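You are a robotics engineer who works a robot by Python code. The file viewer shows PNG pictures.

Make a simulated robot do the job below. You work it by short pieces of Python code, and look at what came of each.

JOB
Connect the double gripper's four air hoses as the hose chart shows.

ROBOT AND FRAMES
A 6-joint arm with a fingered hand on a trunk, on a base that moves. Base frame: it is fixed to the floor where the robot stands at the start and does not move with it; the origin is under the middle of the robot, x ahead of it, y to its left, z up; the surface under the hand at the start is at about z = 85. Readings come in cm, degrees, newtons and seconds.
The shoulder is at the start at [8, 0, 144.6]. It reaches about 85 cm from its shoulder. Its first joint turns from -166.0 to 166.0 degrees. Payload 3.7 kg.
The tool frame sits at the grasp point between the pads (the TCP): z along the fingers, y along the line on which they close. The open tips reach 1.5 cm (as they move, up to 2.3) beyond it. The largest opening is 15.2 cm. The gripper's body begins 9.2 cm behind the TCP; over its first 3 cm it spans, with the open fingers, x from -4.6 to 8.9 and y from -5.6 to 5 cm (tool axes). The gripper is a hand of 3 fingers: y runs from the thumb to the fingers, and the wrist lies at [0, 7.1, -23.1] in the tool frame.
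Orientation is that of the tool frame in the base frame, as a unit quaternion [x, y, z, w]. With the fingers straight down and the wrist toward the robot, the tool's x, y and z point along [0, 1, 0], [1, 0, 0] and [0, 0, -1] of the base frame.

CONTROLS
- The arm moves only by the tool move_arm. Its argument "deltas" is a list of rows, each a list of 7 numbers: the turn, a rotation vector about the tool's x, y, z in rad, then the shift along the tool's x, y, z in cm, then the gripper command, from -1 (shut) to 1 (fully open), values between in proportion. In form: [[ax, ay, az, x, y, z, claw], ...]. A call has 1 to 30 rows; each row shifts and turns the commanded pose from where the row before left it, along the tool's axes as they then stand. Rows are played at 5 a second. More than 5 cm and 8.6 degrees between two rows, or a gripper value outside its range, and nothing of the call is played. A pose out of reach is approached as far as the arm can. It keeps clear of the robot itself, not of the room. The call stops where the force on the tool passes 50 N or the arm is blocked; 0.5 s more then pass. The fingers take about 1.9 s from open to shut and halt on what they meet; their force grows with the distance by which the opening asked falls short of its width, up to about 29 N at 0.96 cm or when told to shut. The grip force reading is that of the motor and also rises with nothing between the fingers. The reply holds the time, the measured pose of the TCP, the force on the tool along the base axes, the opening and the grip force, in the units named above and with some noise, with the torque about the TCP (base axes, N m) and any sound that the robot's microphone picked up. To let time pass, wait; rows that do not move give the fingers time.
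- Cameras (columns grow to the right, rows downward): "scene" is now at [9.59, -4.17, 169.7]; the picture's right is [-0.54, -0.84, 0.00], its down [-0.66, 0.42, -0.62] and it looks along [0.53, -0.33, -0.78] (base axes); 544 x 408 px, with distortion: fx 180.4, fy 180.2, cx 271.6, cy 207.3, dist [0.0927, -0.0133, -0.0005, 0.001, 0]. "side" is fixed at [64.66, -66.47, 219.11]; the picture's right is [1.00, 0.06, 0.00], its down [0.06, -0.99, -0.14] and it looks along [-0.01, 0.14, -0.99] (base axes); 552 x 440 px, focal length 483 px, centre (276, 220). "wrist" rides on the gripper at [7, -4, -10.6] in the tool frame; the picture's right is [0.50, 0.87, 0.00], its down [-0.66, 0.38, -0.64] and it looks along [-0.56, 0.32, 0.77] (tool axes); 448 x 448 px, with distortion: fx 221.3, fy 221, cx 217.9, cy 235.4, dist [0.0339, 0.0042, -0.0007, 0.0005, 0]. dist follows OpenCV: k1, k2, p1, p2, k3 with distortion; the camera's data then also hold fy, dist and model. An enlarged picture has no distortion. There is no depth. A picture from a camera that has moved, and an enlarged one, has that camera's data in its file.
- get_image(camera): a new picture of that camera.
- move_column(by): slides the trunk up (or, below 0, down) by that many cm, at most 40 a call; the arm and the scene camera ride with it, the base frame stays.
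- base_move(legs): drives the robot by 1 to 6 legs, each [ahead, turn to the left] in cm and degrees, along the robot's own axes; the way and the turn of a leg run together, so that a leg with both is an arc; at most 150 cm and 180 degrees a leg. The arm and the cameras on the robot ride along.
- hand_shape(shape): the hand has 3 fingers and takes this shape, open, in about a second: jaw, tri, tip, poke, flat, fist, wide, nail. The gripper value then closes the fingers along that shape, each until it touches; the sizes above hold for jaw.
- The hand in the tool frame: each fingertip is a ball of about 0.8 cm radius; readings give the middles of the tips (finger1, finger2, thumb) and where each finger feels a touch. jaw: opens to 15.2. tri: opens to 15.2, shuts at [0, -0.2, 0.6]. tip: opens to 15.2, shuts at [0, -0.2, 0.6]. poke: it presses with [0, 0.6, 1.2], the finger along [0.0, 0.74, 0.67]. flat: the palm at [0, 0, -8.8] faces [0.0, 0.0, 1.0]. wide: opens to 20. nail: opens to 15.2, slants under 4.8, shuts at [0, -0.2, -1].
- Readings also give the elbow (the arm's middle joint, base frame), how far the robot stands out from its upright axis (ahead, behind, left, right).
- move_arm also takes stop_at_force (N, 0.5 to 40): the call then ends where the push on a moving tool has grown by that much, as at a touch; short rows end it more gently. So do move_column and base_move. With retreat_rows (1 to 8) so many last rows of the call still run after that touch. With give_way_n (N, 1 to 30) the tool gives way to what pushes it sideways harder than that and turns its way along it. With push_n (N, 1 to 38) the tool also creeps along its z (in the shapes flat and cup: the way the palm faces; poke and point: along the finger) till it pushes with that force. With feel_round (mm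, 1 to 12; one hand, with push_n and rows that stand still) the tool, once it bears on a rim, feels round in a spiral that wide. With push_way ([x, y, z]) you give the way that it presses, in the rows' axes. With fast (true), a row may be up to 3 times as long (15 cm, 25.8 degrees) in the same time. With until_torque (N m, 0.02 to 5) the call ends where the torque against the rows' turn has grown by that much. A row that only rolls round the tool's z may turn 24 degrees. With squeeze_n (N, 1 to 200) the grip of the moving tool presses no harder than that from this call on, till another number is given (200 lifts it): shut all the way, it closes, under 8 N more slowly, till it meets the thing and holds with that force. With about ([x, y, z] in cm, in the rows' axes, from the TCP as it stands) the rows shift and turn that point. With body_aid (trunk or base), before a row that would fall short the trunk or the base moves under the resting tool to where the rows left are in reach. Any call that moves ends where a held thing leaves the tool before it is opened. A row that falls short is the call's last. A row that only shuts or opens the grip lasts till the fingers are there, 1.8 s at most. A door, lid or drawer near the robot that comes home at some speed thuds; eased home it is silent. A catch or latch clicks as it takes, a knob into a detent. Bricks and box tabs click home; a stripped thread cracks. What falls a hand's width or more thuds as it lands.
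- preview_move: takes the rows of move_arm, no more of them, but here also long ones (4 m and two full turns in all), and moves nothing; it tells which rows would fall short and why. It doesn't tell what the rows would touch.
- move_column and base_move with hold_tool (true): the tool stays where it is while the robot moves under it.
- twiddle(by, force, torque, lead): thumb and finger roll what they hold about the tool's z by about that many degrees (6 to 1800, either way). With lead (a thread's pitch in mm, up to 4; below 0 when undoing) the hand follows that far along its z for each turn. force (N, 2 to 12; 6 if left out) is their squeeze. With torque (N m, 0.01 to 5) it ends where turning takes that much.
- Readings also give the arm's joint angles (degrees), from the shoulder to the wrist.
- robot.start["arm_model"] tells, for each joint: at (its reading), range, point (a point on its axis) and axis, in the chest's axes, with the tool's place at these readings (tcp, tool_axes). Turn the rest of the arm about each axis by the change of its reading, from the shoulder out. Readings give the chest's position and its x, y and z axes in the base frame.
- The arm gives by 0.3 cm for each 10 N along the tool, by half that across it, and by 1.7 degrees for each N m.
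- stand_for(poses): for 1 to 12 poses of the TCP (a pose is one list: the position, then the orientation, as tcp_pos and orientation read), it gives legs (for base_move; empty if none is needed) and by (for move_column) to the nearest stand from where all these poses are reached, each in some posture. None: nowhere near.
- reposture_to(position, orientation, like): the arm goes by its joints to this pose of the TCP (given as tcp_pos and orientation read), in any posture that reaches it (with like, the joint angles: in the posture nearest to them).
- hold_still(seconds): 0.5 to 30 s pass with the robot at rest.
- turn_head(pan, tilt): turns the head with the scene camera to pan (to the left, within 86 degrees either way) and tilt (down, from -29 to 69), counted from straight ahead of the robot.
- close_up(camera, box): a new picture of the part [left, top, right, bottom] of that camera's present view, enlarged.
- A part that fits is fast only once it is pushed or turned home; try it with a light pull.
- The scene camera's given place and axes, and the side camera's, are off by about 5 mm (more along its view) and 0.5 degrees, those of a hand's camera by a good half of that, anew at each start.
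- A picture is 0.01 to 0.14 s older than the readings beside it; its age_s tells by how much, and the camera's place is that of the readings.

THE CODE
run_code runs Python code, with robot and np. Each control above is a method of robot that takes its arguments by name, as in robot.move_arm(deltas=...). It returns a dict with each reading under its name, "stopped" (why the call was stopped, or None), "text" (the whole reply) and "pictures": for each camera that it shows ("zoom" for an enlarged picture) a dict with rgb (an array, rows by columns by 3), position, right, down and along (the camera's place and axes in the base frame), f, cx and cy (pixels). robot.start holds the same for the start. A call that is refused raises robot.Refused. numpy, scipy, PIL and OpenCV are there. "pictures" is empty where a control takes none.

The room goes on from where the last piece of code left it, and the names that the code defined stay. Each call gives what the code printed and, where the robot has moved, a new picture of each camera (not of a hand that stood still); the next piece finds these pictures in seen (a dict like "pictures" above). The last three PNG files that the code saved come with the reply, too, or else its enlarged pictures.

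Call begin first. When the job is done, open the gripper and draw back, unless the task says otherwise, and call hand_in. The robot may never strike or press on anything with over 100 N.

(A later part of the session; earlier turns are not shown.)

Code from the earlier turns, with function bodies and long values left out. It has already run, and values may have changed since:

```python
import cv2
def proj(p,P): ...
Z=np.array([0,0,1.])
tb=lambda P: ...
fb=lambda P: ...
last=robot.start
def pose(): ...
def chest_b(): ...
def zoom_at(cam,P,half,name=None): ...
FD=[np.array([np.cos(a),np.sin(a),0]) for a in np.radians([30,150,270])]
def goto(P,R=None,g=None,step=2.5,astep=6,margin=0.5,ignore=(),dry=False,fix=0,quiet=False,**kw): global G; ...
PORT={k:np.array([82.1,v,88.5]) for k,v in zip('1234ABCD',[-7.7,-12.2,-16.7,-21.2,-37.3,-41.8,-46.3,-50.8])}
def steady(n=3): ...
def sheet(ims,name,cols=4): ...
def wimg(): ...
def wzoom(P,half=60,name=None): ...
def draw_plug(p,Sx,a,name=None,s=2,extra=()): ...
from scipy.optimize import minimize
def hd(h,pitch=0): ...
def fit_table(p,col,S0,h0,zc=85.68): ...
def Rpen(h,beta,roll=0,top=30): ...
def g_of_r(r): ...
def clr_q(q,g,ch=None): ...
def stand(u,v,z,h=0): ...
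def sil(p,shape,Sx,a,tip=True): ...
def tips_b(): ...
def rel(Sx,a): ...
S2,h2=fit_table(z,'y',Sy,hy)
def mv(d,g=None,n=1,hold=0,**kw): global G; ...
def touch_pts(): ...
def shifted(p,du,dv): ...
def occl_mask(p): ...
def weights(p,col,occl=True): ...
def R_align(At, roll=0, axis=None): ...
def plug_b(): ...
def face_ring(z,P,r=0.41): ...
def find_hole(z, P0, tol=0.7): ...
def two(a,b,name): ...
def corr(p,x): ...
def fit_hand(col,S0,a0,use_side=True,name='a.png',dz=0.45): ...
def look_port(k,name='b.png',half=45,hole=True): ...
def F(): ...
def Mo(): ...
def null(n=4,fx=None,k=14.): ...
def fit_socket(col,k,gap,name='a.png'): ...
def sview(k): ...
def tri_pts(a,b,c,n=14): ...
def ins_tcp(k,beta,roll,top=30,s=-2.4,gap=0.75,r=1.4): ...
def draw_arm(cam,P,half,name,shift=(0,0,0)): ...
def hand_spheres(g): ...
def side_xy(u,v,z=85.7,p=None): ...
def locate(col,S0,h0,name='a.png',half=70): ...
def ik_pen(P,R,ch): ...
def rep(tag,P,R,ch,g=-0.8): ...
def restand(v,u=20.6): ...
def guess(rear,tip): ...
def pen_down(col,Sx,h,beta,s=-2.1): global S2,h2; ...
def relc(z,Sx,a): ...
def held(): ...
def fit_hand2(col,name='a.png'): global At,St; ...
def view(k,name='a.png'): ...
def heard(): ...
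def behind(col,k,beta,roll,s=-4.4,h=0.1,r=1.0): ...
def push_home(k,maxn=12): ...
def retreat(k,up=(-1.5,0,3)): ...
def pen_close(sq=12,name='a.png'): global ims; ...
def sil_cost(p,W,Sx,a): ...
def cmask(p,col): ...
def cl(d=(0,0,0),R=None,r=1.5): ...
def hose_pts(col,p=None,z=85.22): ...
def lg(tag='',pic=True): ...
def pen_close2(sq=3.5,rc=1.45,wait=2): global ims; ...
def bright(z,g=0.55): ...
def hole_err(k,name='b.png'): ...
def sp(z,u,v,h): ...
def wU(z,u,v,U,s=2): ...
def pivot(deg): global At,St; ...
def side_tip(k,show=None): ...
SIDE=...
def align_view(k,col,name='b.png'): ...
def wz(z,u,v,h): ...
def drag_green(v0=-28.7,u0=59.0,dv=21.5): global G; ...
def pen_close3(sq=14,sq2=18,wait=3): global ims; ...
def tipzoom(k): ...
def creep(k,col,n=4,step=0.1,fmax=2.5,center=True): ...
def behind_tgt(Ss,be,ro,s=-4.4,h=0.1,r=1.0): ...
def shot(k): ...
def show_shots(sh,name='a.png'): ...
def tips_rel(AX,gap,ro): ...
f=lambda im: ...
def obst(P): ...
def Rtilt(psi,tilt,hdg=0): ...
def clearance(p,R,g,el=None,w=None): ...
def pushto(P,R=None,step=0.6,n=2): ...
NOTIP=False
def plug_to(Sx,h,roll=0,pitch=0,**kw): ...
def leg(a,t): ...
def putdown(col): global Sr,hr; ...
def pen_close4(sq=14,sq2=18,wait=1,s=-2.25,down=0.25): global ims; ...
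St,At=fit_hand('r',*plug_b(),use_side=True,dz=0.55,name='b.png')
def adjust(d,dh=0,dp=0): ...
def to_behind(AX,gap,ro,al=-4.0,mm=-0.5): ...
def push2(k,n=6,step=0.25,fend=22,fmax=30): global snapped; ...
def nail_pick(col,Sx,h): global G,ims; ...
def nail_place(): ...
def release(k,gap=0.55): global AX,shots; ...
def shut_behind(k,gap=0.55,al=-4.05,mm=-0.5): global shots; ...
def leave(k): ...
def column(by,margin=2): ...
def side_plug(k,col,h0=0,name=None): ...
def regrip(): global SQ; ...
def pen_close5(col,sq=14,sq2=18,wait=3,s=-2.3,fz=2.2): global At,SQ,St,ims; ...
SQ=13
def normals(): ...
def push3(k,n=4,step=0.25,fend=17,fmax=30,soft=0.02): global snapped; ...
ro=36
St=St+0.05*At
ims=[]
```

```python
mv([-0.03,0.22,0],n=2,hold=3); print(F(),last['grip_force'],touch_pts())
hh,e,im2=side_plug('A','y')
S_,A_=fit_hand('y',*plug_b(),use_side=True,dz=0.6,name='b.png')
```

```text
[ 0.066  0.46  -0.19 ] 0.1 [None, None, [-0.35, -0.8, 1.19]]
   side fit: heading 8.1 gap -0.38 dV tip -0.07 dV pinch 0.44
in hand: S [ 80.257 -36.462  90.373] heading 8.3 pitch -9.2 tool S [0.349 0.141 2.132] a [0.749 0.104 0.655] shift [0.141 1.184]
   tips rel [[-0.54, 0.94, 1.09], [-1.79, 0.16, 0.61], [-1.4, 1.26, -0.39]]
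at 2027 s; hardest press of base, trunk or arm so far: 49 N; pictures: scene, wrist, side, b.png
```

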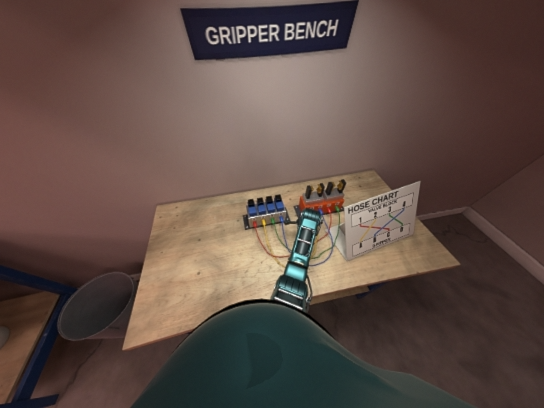

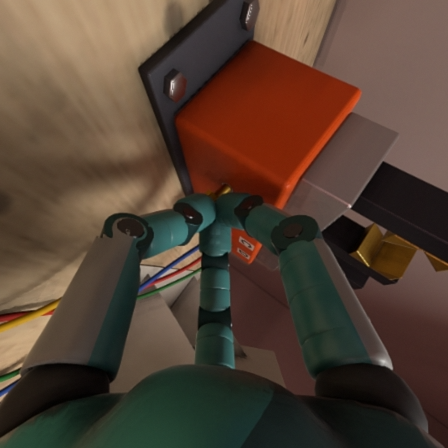

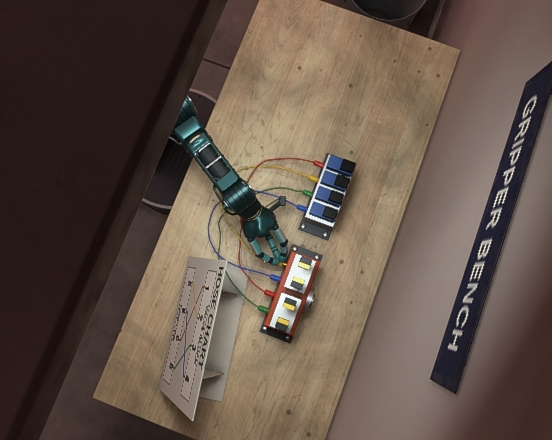

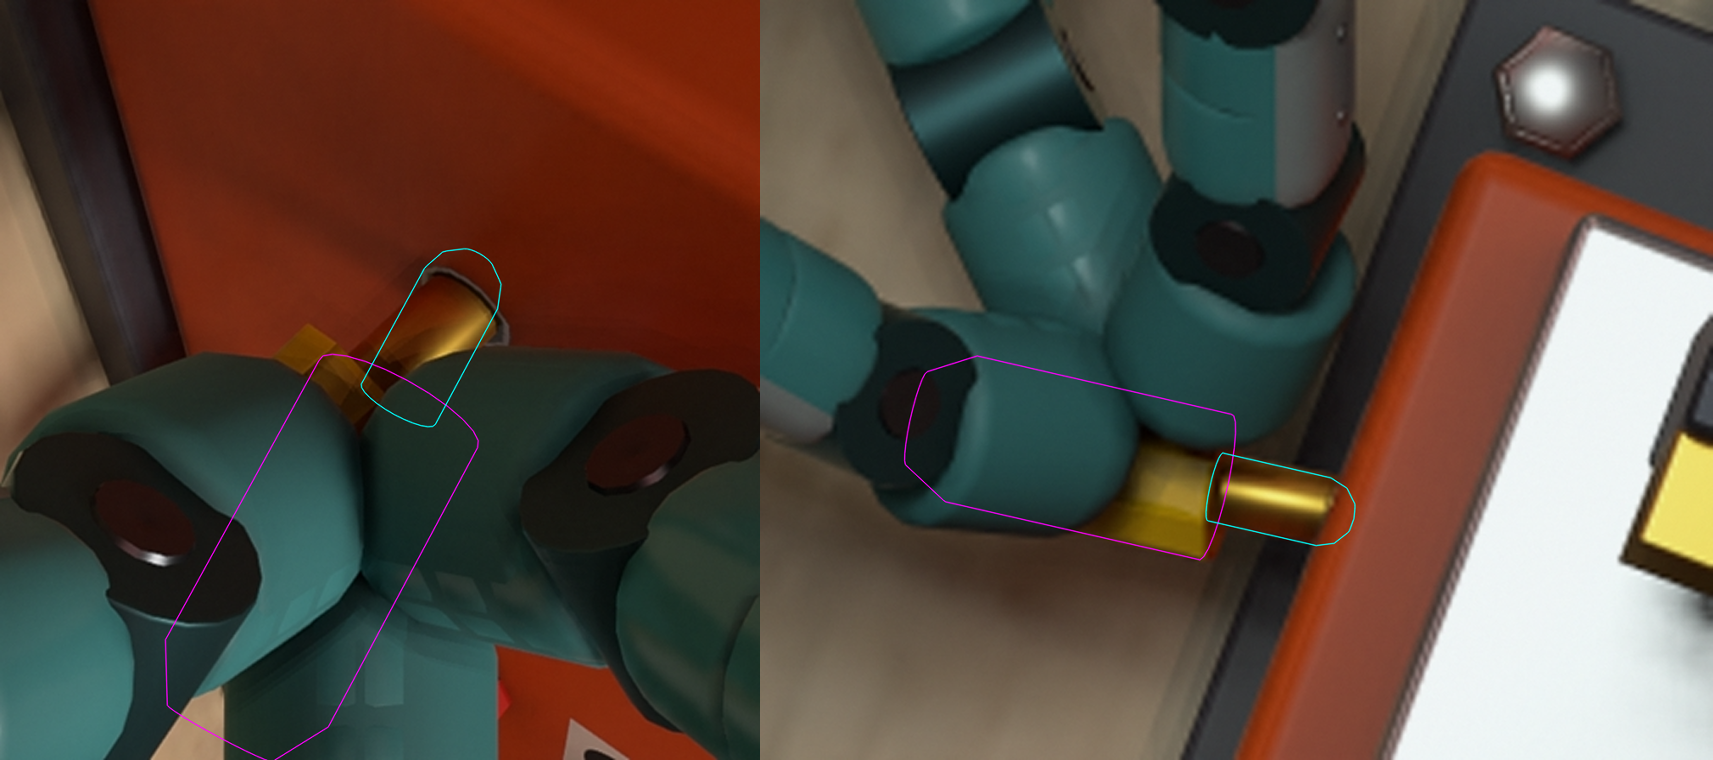

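```python
shots=[shot('A')]
mv([0,0,0],g_of_r(1.4),hold=2); print(F(),touch_pts()); shots.append(shot('A'))
mv([0,0,0],g_of_r(2.1),hold=2); print(F(),touch_pts()); shots.append(shot('A'))
show_shots(shots)
```

```text
[ 0.05   0.277 -0.21 ] [None, None, None]
[-0.935 -0.092 -0.18 ] [[3.92, 2.16, -0.29], None, None]
at 2030 s; hardest press of base, trunk or arm so far: 49 N; pictures: scene, wrist, side, a.png
```

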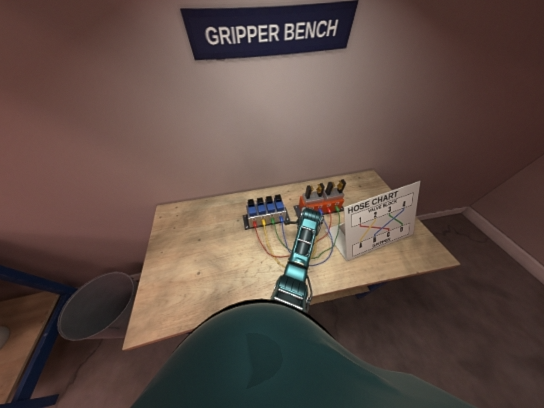

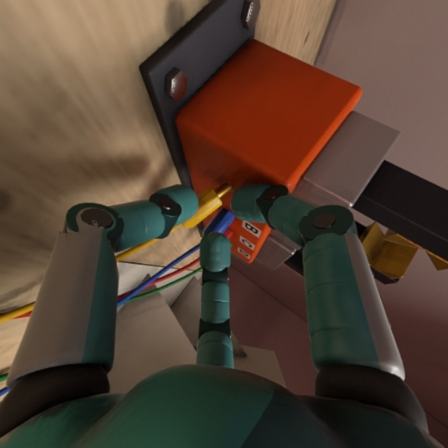

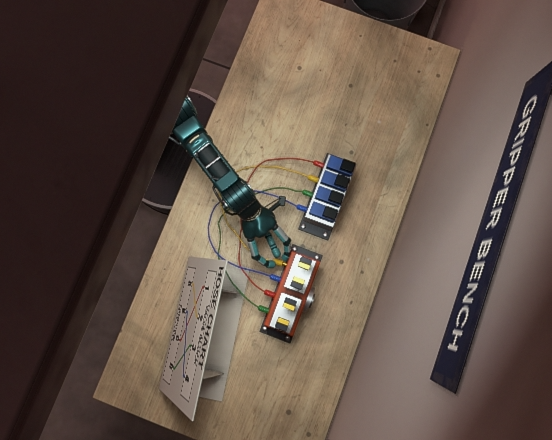

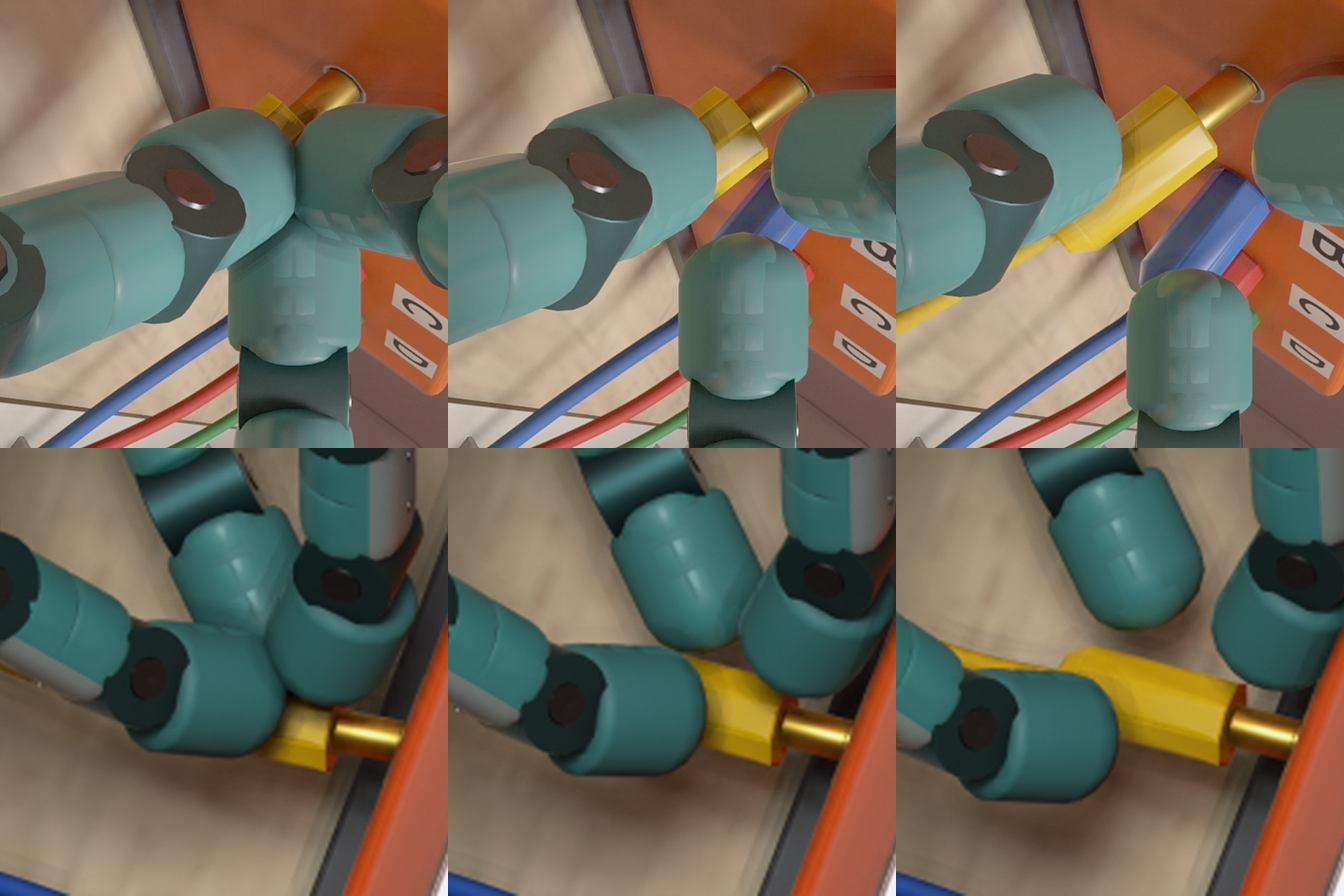

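```python
mv([-0.8,0,0],n=2,hold=2); print(F(),touch_pts()); steady(1)
p,R=pose(); HA=np.array([77.89,-35.655,91.32])+R@(St+1.41*At); print('HA',HA,'axis in hand',R@At)
def fit_hang(k,col,H,x0=(0.38,0,12),name='b.png'):
    zw=wzoom(H-[2.2,0,0.2],55); Ww=weights(zw,col); kw=(zw['f']/np.linalg.norm(fb(H)-zw['position']))**2
    zs=zoom_at('side',PORT[k]-[1.8,0,0],16); Ws=weights(zs,col); f0=np.array([*SIDE[k],90.13]); ks=(zs['f']/np.linalg.norm(fb(f0)-zs['position']))**2
    poly=np.array([proj(zs,fb(f0+d)) for d in ([0.03,-8,0],[0.03,8,0],[10,8,0],[10,-8,0])]); mk=np.zeros(Ws.shape,np.uint8); cv2.fillPoly(mk,[np.round(poly).astype(np.int32)],1); Ws[mk>0]=0
    global NOTIP; NOTIP=True
    def un(x):
        a=hd(x[1]*30,x[2]*30); return np.array([0,x[3],x[4]])-(1.41-x[0])*a,a
    def f(x):
        d,a=un(x); return sil_cost(zw,Ww,H+d+[x[5],x[6],0],a)/kw+sil_cost(zs,Ws,f0+d,a)/ks+8*(x[3]**2+x[4]**2)+3*(x[5]**2+x[6]**2)
    x=np.array([x0[0],x0[1]/30,x0[2]/30,0,0,0,0])
    for s in (0.2,0.1,0.05):
        x=minimize(f,x,method='Nelder-Mead',options=dict(initial_simplex=np.vstack([x,x+s*np.eye(7)]),xatol=0.004,fatol=0.001,maxfev=500)).x
    NOTIP=False
    d,a=un(x); two(draw_plug(bright(zw),H+d+[x[5],x[6],0],a,s=2),draw_plug(zs,f0+d,a,s=2),name)
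    print('depth %.2f heading %.1f pitch %.1f'%(x[0],x[1]*30,x[2]*30),'off',x[3:].round(2))
    Sx=H+d+[x[5],x[6],0]; p,R=zw['tool']; T=p+np.array(last['fingertips'])@R.T-Sx
    mm=np.array([0,np.sin(np.radians(ro)),np.cos(np.radians(ro))]); mm-=(mm@a)*a; mm/=np.linalg.norm(mm); ww=np.cross(a,mm)
    print('   tips (along,m,w)',np.array([T@a,T@mm,T@ww]).T.round(2).tolist())
    return Sx,a,mm,ww,T
Sh,ah,mh,wh,T=fit_hang('A','y',HA)
```

```text
[-0.267 -0.219  0.15 ] [None, None, None]
HA [ 81.359 -36.697  90.137] axis in hand [ 1.    -0.015  0.002]
depth 0.27 heading 6.0 pitch 14.2 off [ 0.03 -0.01  0.03  0.07]
   tips (along,m,w) [[0.33, 2.78, 0.03], [-2.5, 1.58, 1.89], [-2.58, 1.27, -1.81]]
at 2032 s; hardest press of base, trunk or arm so far: 49 N; pictures: scene, wrist, side, b.png
```

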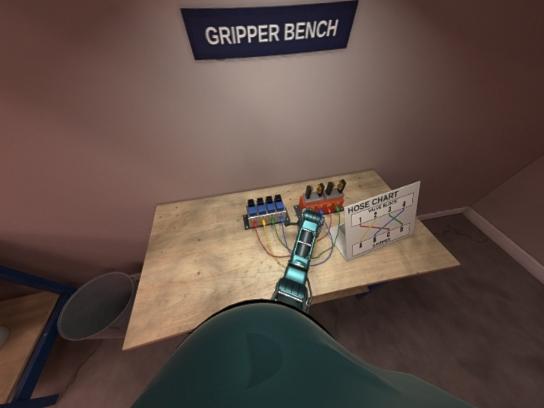

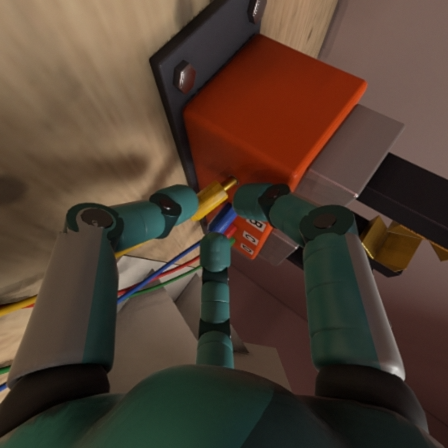

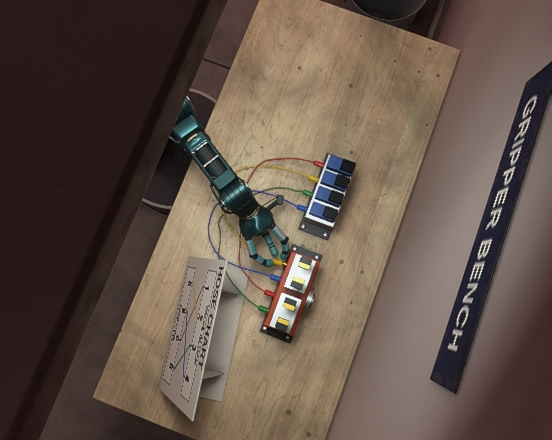

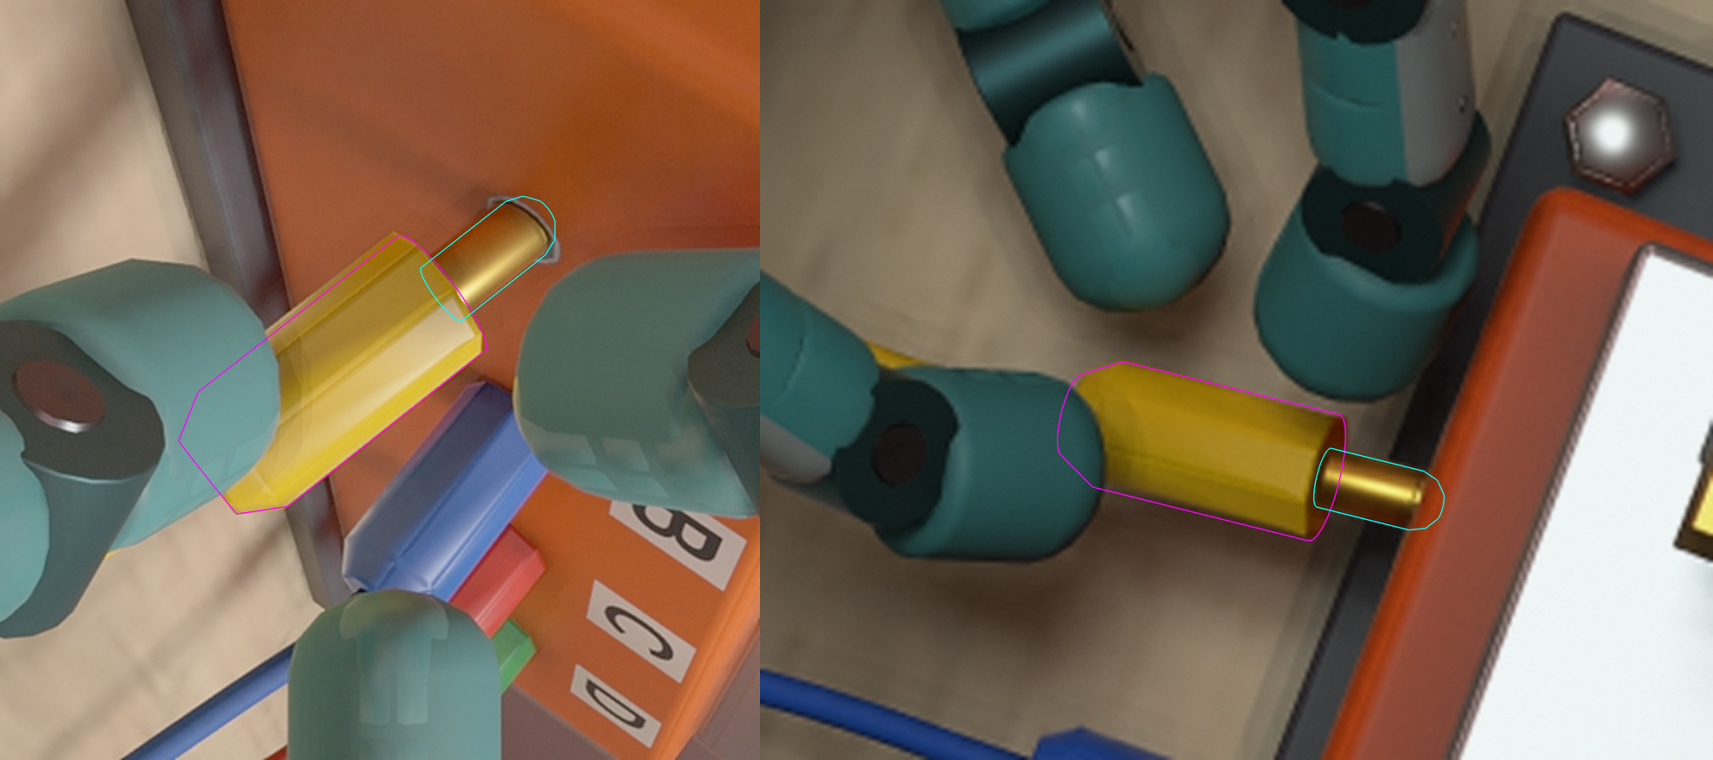

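```python
mv([0,0,0],g_of_r(1.97),hold=3)
p,R=pose(); T=p+np.array(last['fingertips'])@R.T-Sh; mid=(T[1]+T[2])/2
d=(-2.25*ah+0.25*mh)-mid; print('move',d); cl(d,r=1.97)
mv(d,n=4,hold=2,stop_at_force=2); print(last['stopped'],F(),touch_pts(),pose()[0]); steady(1)
Sh,ah,mh,wh,T=fit_hang('A','y',HA,(0.27,6,14))
```

```text
move [ 0.635 -0.738 -0.949]
clear [ 0.6 -0.7 -0.9] 0.0 {'table': (2.2, 9), 'grip': (0.5, 1), 'plugs': (1.7, 4)}
None [ 0.038 -0.02   0.23 ] [None, None, None] [ 78.429 -36.289  90.25 ]
depth -2.50 heading 24.1 pitch 60.4 off [-0.04  0.    0.09  0.03]
   tips (along,m,w) [[4.34, 1.43, 0.53], [2.38, 1.18, 3.34], [1.05, 2.6, 0.44]]
at 2034 s; hardest press of base, trunk or arm so far: 49 N; pictures: scene, wrist, side, b.png
```

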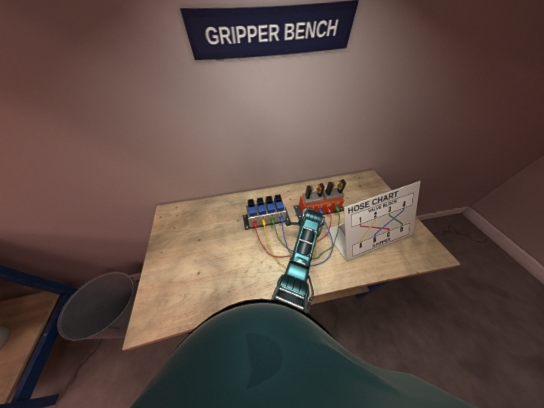

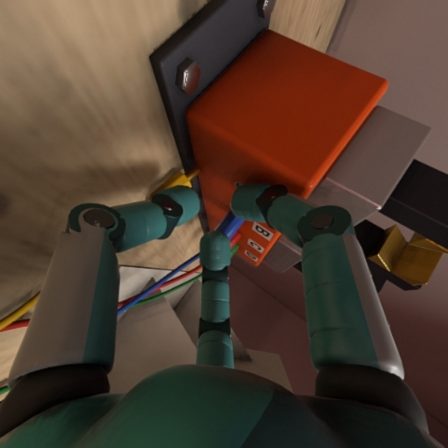

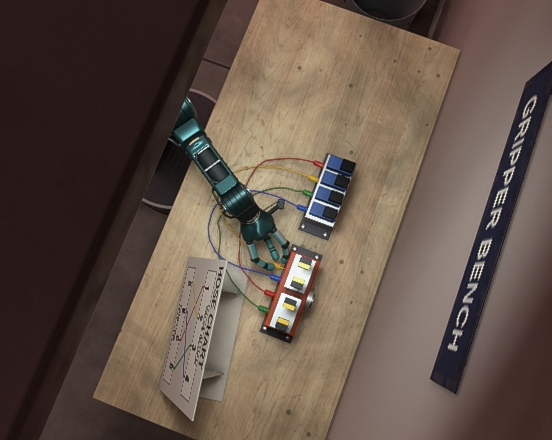

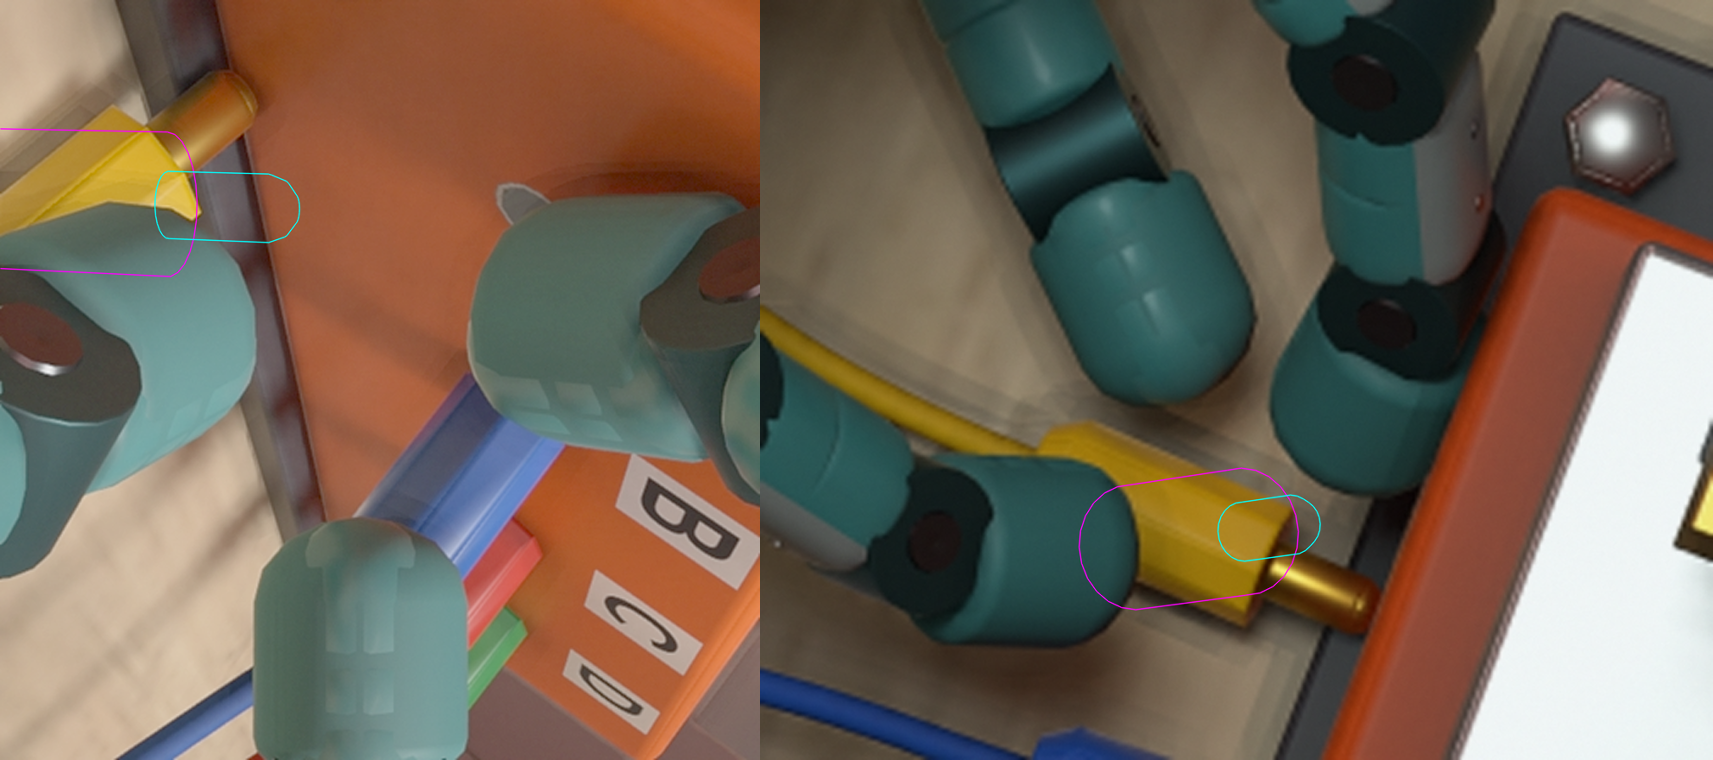

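```python
mv([-0.8,0.5,0.8],n=2); p,R=pose(); goto(p+[-2.0,3.5,3],quiet=True,margin=1)
z=zoom_at('side',np.array([74,-33,86.]),45,'a.png')
steady(1); Sr,hr=locate('y',np.array([79.8,-37.8,85.68]),-6,'b.png')
```

```text
plug shoulder [ 80.264 -38.599  85.68 ] heading -11.6 fill 1.15
at 2037 s; hardest press of base, trunk or arm so far: 49 N; pictures: scene, wrist, side, a.png, b.png
```

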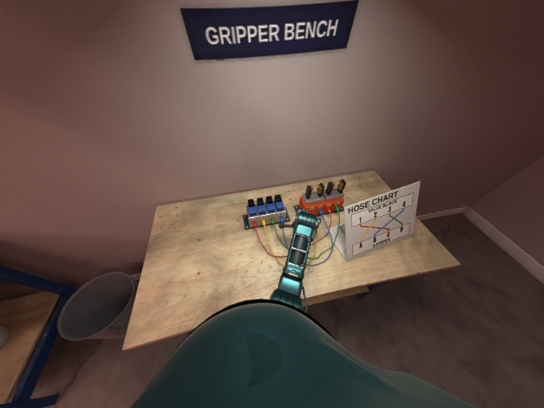

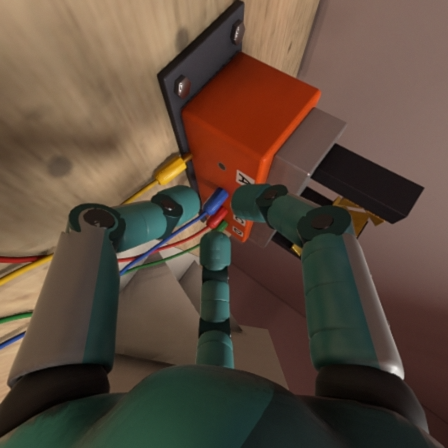

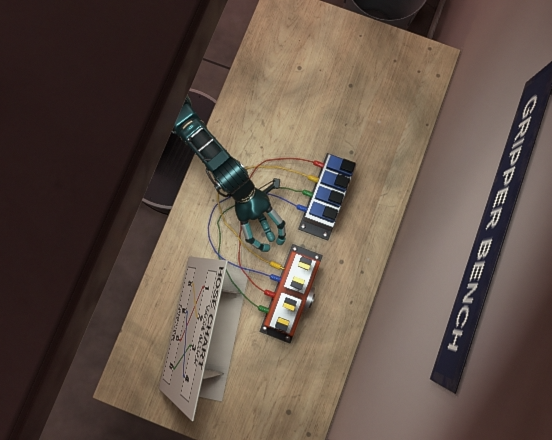

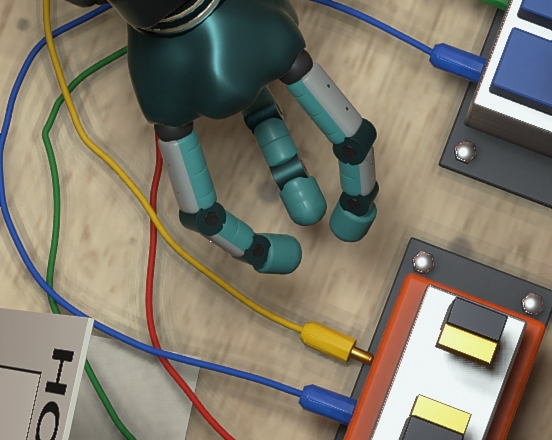

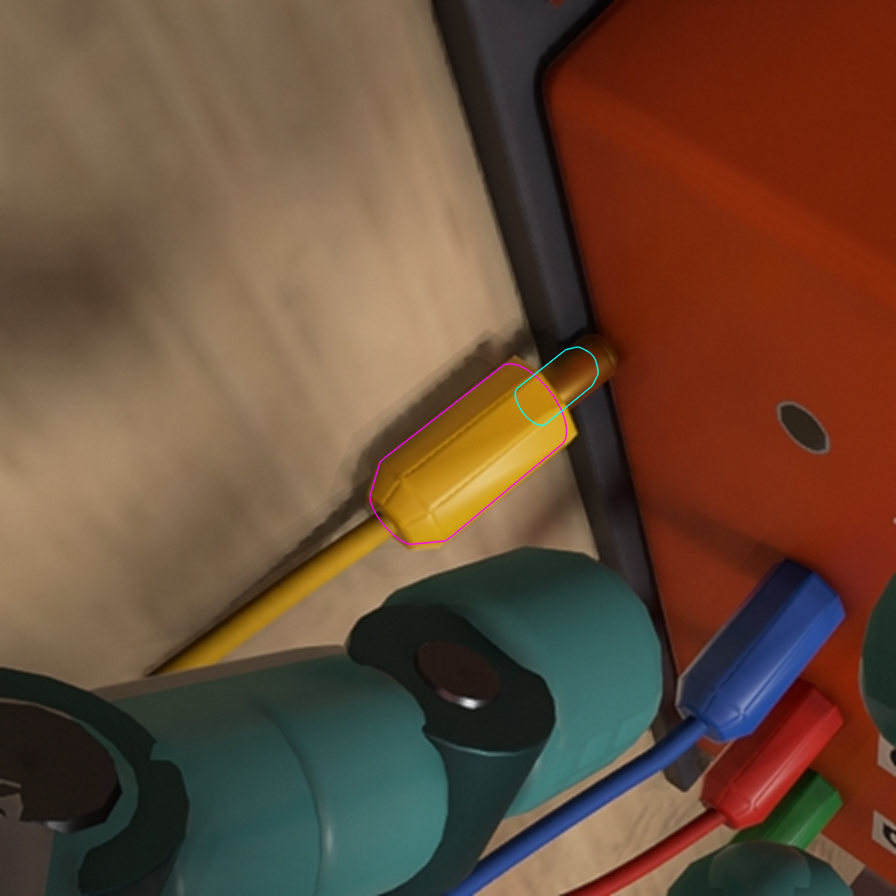

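```python
def zxy(z,u,v,zz=85.3):
    r=np.array(z['along'])+np.array(z['right'])*(u-z['cx'])/z['f']+np.array(z['down'])*(v-z['cy'])/z['f']; o=np.array(z['position'],float)
    return tb(o+r*(zz-o[2])/r[2])
off=PORT['A']-np.array([*SIDE['A'],90.13]); print('off',off,HA-np.array([*SIDE['A'],90.13]))
for uv in ((372,358),(350,350),(303,332),(270,317),(240,298),(200,268),(160,228),(120,175),(85,140),(60,90),(47,30)): print(uv,zxy(z,*uv).round(1))
print('red',[zxy(z,*uv).round(1) for uv in ((157,150),(153,230),(149,300),(160,350))])
print('blue',[zxy(z,*uv,zz).round(1) for uv,zz in (((303,395),90),((230,372),89.5),((160,355),88),((90,322),86.5))])
ch=chest_b()
for h_ in (-15,-25,-35):
  for be in (50,60):
    R_=Rpen(h_,be); t=R_@FD[0]
    P=np.array([73.8,-36.4,86.0])-0.6*R_[:,2]+0.3*t
    q=ik_pen(P,R_,ch); print(h_,be,None if q is None else (q.round(0),{k:(round(v[0],1),v[1]) for k,v in clr_q(q,-1,ch).items() if v[0]<5}))
```

```text
off [-0.59  0.57 -0.01] [-0.581  0.653  0.007]
(372, 358) [ 81.8 -38.3  85.3]
(350, 350) [ 80.5 -38.3  85.3]
(303, 332) [ 77.7 -38.3  85.3]
(270, 317) [ 75.6 -38.2  85.3]
(240, 298) [ 73.6 -37.8  85.3]
(200, 268) [ 70.9 -37.   85.3]
(160, 228) [ 68.  -35.7  85.3]
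(120, 175) [ 64.7 -33.6  85.3]
(85, 140) [ 62.1 -32.5  85.3]
(60, 90) [ 59.7 -30.3  85.3]
(47, 30) [ 57.7 -27.3  85.3]
red [array([ 66.2, -31.6,  85.3]), array([ 67.6, -35.9,  85.3]), array([ 68.9, -39.7,  85.3]), array([ 70.5, -42.1,  85.3])]
blue [array([ 79. , -41.7,  90. ]), array([ 74.8, -42. ,  89.5]), array([ 70.8, -42.4,  88. ]), array([ 66.3, -42.1,  86.5])]
-15 50 (array([ 46.,  32.,   0.,  55.,  37., -94.,  14.]), {'table': (0.1, 8), 'chart': (1.2, 14), 'plugs': (4.0, 1)})
-15 60 (array([ 44.,  40.,   0.,  44.,  32., -97.,  20.]), {'table': (0.2, 8), 'chart': (-1.4, 14), 'plugs': (3.7, 1)})
-25 50 (array([ 44.,  28.,   0.,  63.,  37., -89.,  26.]), {'table': (0.1, 8), 'chart': (2.8, 14), 'plugs': (4.0, 1)})
-25 60 (array([ 43.,  36.,   0.,  53.,  34., -94.,  31.]), {'table': (0.2, 8), 'chart': (0.0, 14), 'plugs': (3.5, 1)})
-35 50 (array([ 42.,  24.,   0.,  68.,  36., -84.,  37.]), {'table': (0.1, 8), 'chart': (4.5, 14), 'plugs': (3.9, 1)})
-35 60 (array([ 41.,  32.,   0.,  59.,  34., -90.,  42.]), {'table': (0.2, 8), 'chart': (1.5, 14), 'plugs': (3.4, 1)})
at 2037 s; hardest press of base, trunk or arm so far: 49 N; pictures: none, as the robot has not moved
```

```python
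R_=Rpen(-30,48); t=R_@FD[0]; Hp=np.array([73.5,-37.3,86.0])
P=Hp-0.6*R_[:,2]+0.65*t
goto(P+[-1,2,5],R_,g=g_of_r(1.4),margin=1.5,step=1.5,astep=5)
goto(P+[0,0,1.6],R_,margin=1.0,ignore=('table',),step=1)
steady(1); zz=wzoom(Hp-[0,0,0.6],80); im=bright(zz)['rgb'].copy()
for X in ([77.1,-37.7,85.9],[75,-37.6,85.5],[73,-37.2,85.25],[70.3,-36.4,85.25]):
    u=proj(zz,fb(np.array(X))); cv2.circle(im,(int(u[0]),int(u[1])),3,(255,0,255),-1)
from PIL import Image
Image.fromarray(cv2.resize(im,(896,896))).save('a.png')
```

```text
check: ikerr 0.00 qend [ 44.  22.   0.  83.  38. -96.  38.] {'table': (5.0, 4), 'grip': (3.8, 0), 'chart': (5.9, 12), 'plugs': (5.5, 0)}
t 2039.7 tcp [ 72.364 -35.277  91.89 ] psi -172.1 z [ 0.583 -0.33  -0.742] F [ 0.036  0.221 -0.3  ] open 1.13 grip 0.1 q [43.8, 21.8, 0.0, 83.5, 38.2, -96.1, 37.9]  
   > joints allow a turn about the tool's z of: [110.0, -220.0]
   > hardest press of base, trunk or arm so far: 49 N
   > stops so far: 1
  check: ikerr 0.00 qend [ 44.  26.   0.  69.  38. -88.  31.] {'table': (1.8, 4), 'grip': (5.9, 1), 'chart': (3.9, 16), 'plugs': (3.2, 1)}
t 2041.3 tcp [ 73.665 -37.469  88.38 ] psi -172.0 z [ 0.58  -0.336 -0.742] F [ 0.017 -0.728  0.   ] open 1.13 grip 0.1 q [44.3, 25.9, 0.0, 69.3, 37.6, -88.3, 31.4]  
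   > joints allow a turn about the tool's z of: [120.0, -210.0]
   > hardest press of base, trunk or arm so far: 49 N
   > stops so far: 1
at 2042 s; hardest press of base, trunk or arm so far: 49 N; pictures: scene, wrist, side, a.png
```

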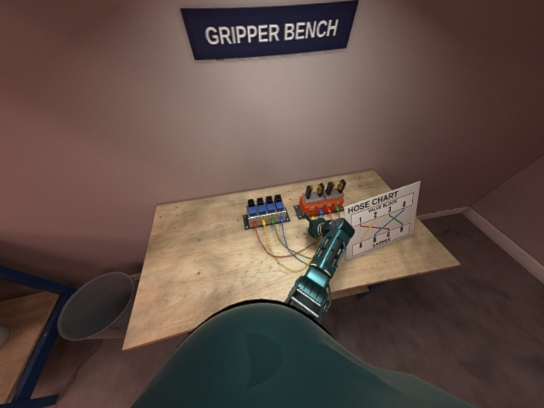

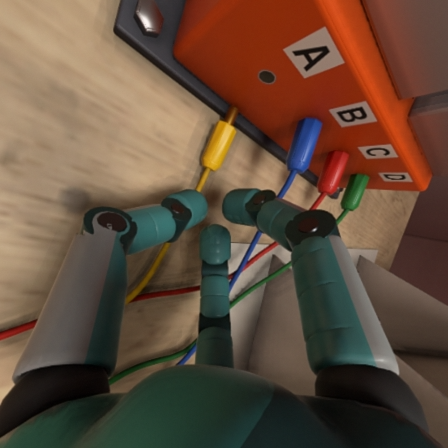

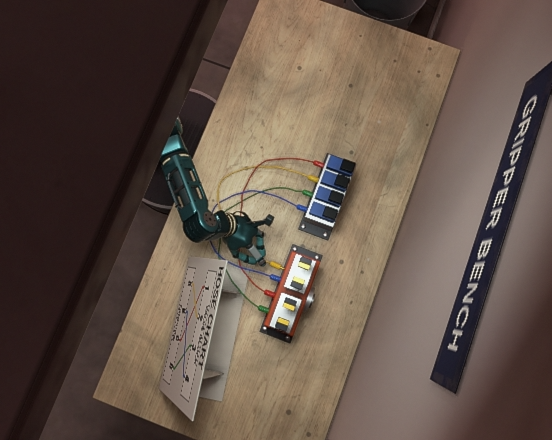

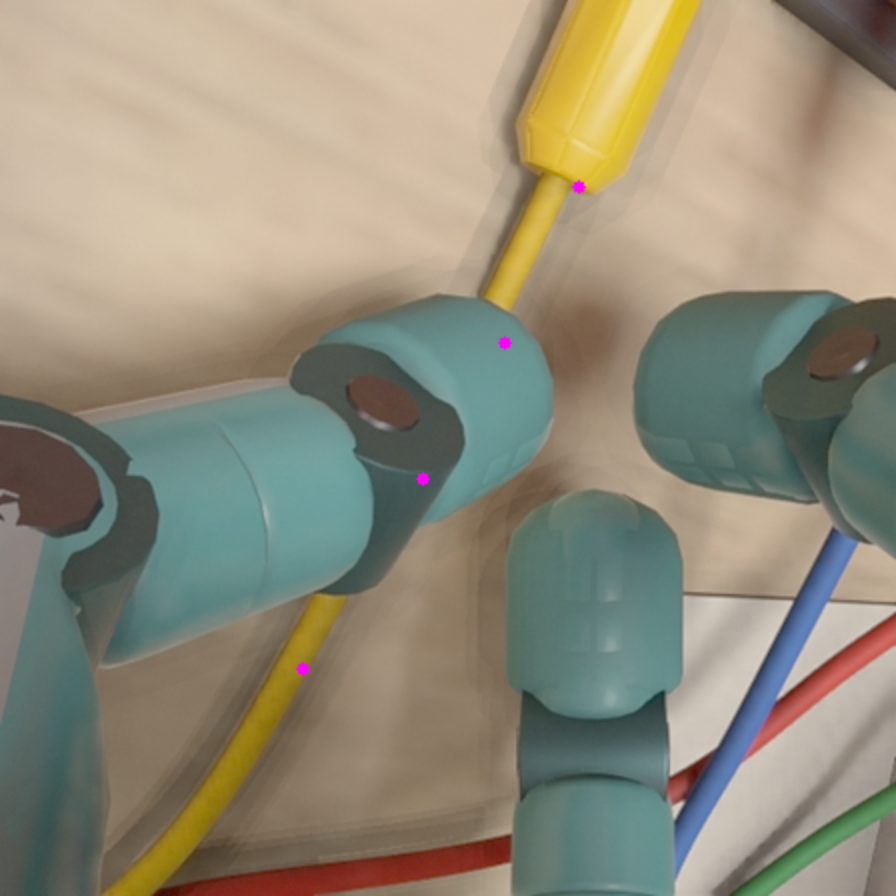

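```python
p,R=wimg()['tool']; T=p+np.array(last['fingertips'])@R.T; mid=(T[1]+T[2])/2; print(T)
d=np.array([73.6,-37.15,0])-mid; mv([d[0],d[1],-0.8],n=2,hold=1)
mv([0,0,-1.6],n=10,stop_at_force=3); print(last['stopped'] is not None,pose()[0],F(),touch_pts())
mv([0,0,-0.15],-1,hold=5,squeeze_n=7); print(F(),touch_pts(),last['grip_force'],last['fingertips'])
p,R=pose(); pushto(p+[-1.8,0.9,0],step=0.4,n=2.5)
z=zoom_at('side',np.array([74,-33,86.]),45,'a.png')
```

```text
[[ 75.05  -38.113  88.826]
 [ 73.105 -38.393  87.483]
 [ 74.3   -36.171  87.431]]
True [ 73.586 -37.148  86.95 ] [ 0.817 -0.269  1.   ] [None, None, [-0.44, -1.48, 1.49]]
[-0.019  0.497  0.74 ] [None, None, None] 7.6 [[0.49, 0.37, 0.71], [-0.59, 0.4, 0.71], [0.04, -0.65, 0.74]]
  check: ikerr 0.00 qend [ 45.  22.   0.  72.  38. -88.  30.] {'table': (0.3, 8), 'chart': (4.1, 14), 'plugs': (3.8, 1)}
[ 71.664 -36.427  86.74 ] [ 1.008 -0.21   2.2  ] None
at 2048 s; hardest press of base, trunk or arm so far: 49 N; pictures: scene, wrist, side, a.png
```

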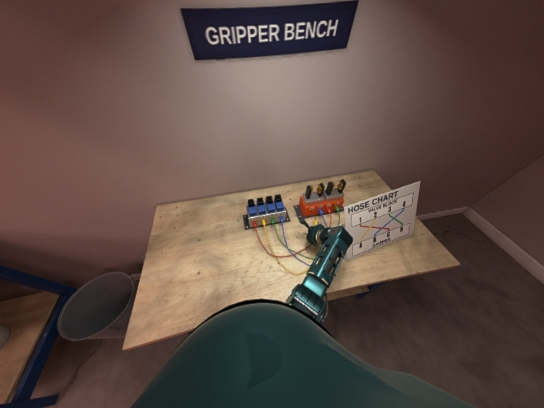

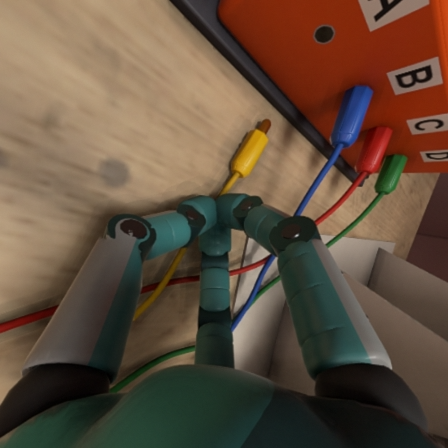

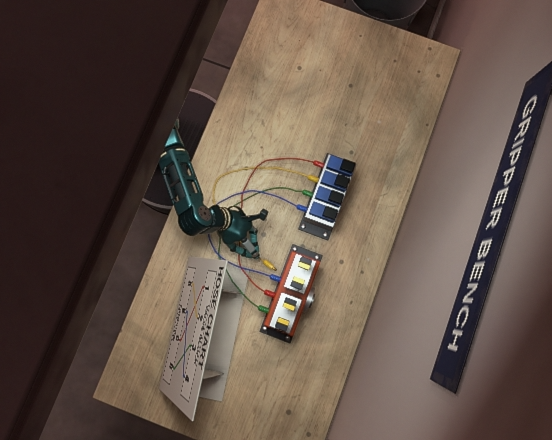

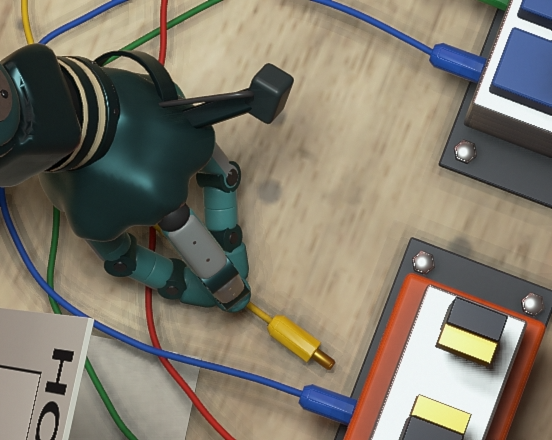

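```python
p,R=pose(); pushto(np.array([69.8,-32,p[2]]),Rpen(-25,48),step=0.5,n=2.5)
z=zoom_at('side',np.array([72,-30,86.]),45,'b.png')
p,R=pose(); pushto(np.array([69.0,-27,p[2]]),Rpen(-18,48),step=0.5,n=2.5)
z=zoom_at('side',np.array([72,-30,86.]),45,'a.png')
```

```text
check: ikerr 0.00 qend [ 44.  15.   0.  82.  38. -93.  29.] {'table': (0.2, 8), 'chart': (5.7, 16), 'plugs': (5.8, 1)}
[ 69.818 -31.911  86.69 ] [ 0.059 -0.191  3.   ] None
  check: ikerr 0.00 qend [ 42.  10.   0.  89.  39. -97.  27.] {'table': (0.2, 4)}
[ 68.967 -26.96   86.62 ] [ 0.692 -0.203  2.7  ] None
at 2053 s; hardest press of base, trunk or arm so far: 49 N; pictures: scene, wrist, side, b.png, a.png
```

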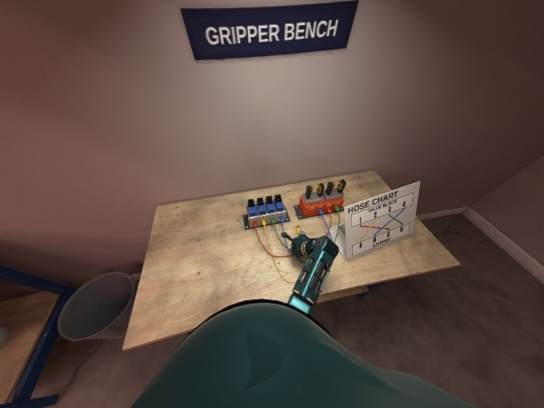

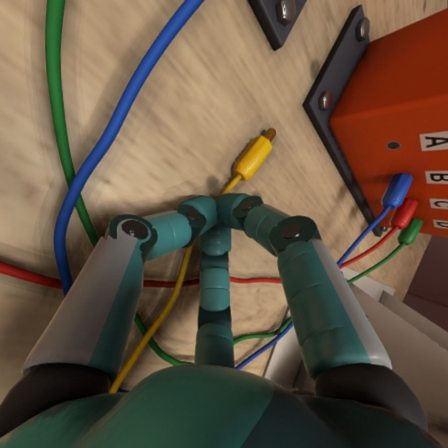

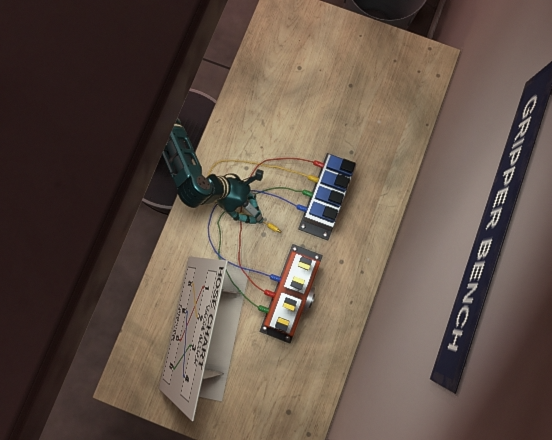

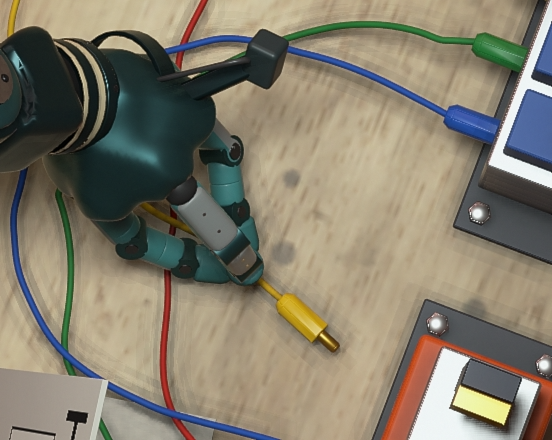

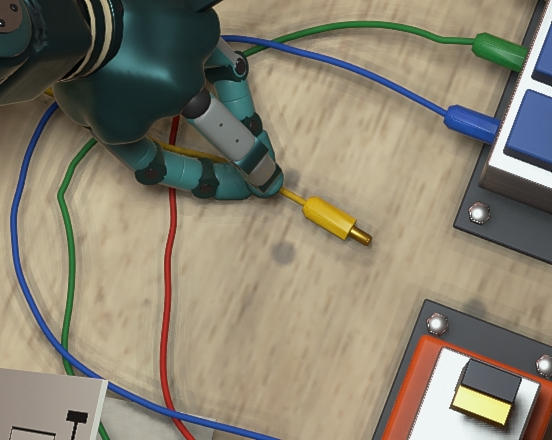

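```python
mv([0,0,0.2],g_of_r(1.5),hold=4); mv([0,0,2.0],n=3); mv([0,0,1.0],g_of_r(2.9),hold=3)
p,R=pose(); Sr,hr=locate('y',np.array([p[0]+5.6,p[1]-1.4,85.68]),-14,'a.png')
pen_down('y',Sr,hr,46,s=-2.3)
def pen_close6(col,sq=8,s=-2.1,fz=3.0):
    global ims,SQ
    ims=[]; z=wzoom(S2-hd(h2),60); p,R=z['tool']; T=p+np.array(last['fingertips'])@R.T; zc=T[1:,2].mean()-0.32
    S3,h3=fit_table(z,col,S2,h2,zc); a=hd(h3); l=np.cross(Z,a); rr=np.array(relc(z,S3,a)); print(rr.tolist())
    mv((s-0.1-(rr[1,0]+rr[2,0])/2)*a-(rr[1,1]+rr[2,1])/2*l+[0,0,-0.15],g_of_r(1.76),hold=4,squeeze_n=6); lg('a0',False)
    for i in range(4):
        if F()[2]>=fz-0.8: break
        mv([0,0,-0.1],hold=2)
    t=touch_pts()
    if t[1] is None or t[2] is None: mv([0,0,-0.08],g_of_r(1.58),hold=4); lg('a1',False)
    for i in range(5):
        if F()[2]>=fz: break
        mv([0,0,-0.1],hold=3)
    lg('a')
    SQ=sq; mv([0,0,0],-1,hold=6,squeeze_n=sq); lg('shut')
    mv([0,0,0.4],n=3,hold=1); lg('up.4')
    mv([0,0,0.8],n=3,hold=1); lg('up')
    for i in range(2): steady(5); lg()
    sheet(ims[-8:],'a.png',4)
pen_close6('y',8)
```

```text
plug shoulder [ 75.512 -27.925  85.68 ] heading -0.0 fill 1.09
plug shoulder [ 75.423 -27.975  85.68 ] heading 0.4 fill 0.89
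plug shoulder [ 75.301 -27.953  85.68 ] heading 0.2 fill 0.72
stopped
plug shoulder [ 75.524 -27.828  85.68 ] heading 0.4 fill 1.11
tips rel [[-0.03, 0.08, 2.86], [-2.45, -2.01, 0.53], [-2.56, 2.09, 0.46]] [None, None, [-0.57, -2.51, 1.57]] [ 0.155 -0.161  0.77 ]
plug shoulder [ 75.452 -27.731  85.853] heading -0.0 fill 1.09
[[0.04, -0.01, 2.68], [-2.36, -2.12, 0.36], [-2.5, 1.97, 0.28]]
a0 r [1.31 1.6  1.65] z [0.41 0.49 0.53] open 1.92 grip 2.3 F [-0.   0.1  0.1] [None, [-1.2, 0.09, 0.69], [-0.5, -1.11, 0.76]] sep 1.39 tipsep 2.83
a r [1.67 1.58 1.61] z [0.47 0.61 0.55] open 1.87 grip 0.1 F [0.7 0.2 4.5] [None, [-1.12, 0.22, 0.64], [-0.51, -1.51, 1.18]] sep 1.91 tipsep 2.81
shut r [0.61 1.45 1.52] z [0.09 0.49 0.56] open 1.65 grip 7.7 F [0.  0.6 2.8] [[0.12, 0.31, 0.98], [-1.06, 0.26, 0.57], [-0.44, -1.04, 0.86]] sep 1.47 tipsep 2.58
up.4 r [1.09 1.49 1.59] z [0.41 0.47 0.6 ] open 1.64 grip 4.2 F [ 1.  -0.7  0. ] [None, [-0.96, 0.23, 0.61], [-0.38, -1.08, 0.66]] sep 1.43 tipsep 2.69
up r [1.23 1.6  1.59] z [0.38 0.59 0.6 ] open 1.59 grip 3.2 F [ 0.1  0.1 -0.9] [None, [-1.02, 0.15, 0.61], [-0.4, -1.09, 0.62]] sep 1.39 tipsep 2.76
 r [1.23 1.6  1.59] z [0.38 0.59 0.6 ] open 1.59 grip 3.1 F [0.2 0.  0. ] [None, [-1.01, 0.2, 0.6], [-0.4, -1.11, 0.73]] sep 1.45 tipsep 2.76
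 r [1.23 1.6  1.59] z [0.38 0.59 0.6 ] open 1.59 grip 4.0 F [ 0.3 -0.   0. ] [None, [-1.03, 0.22, 0.59], [-0.38, -1.07, 0.63]] sep 1.45 tipsep 2.76
at 2076 s; hardest press of base, trunk or arm so far: 49 N; pictures: scene, wrist, side, a.png
```

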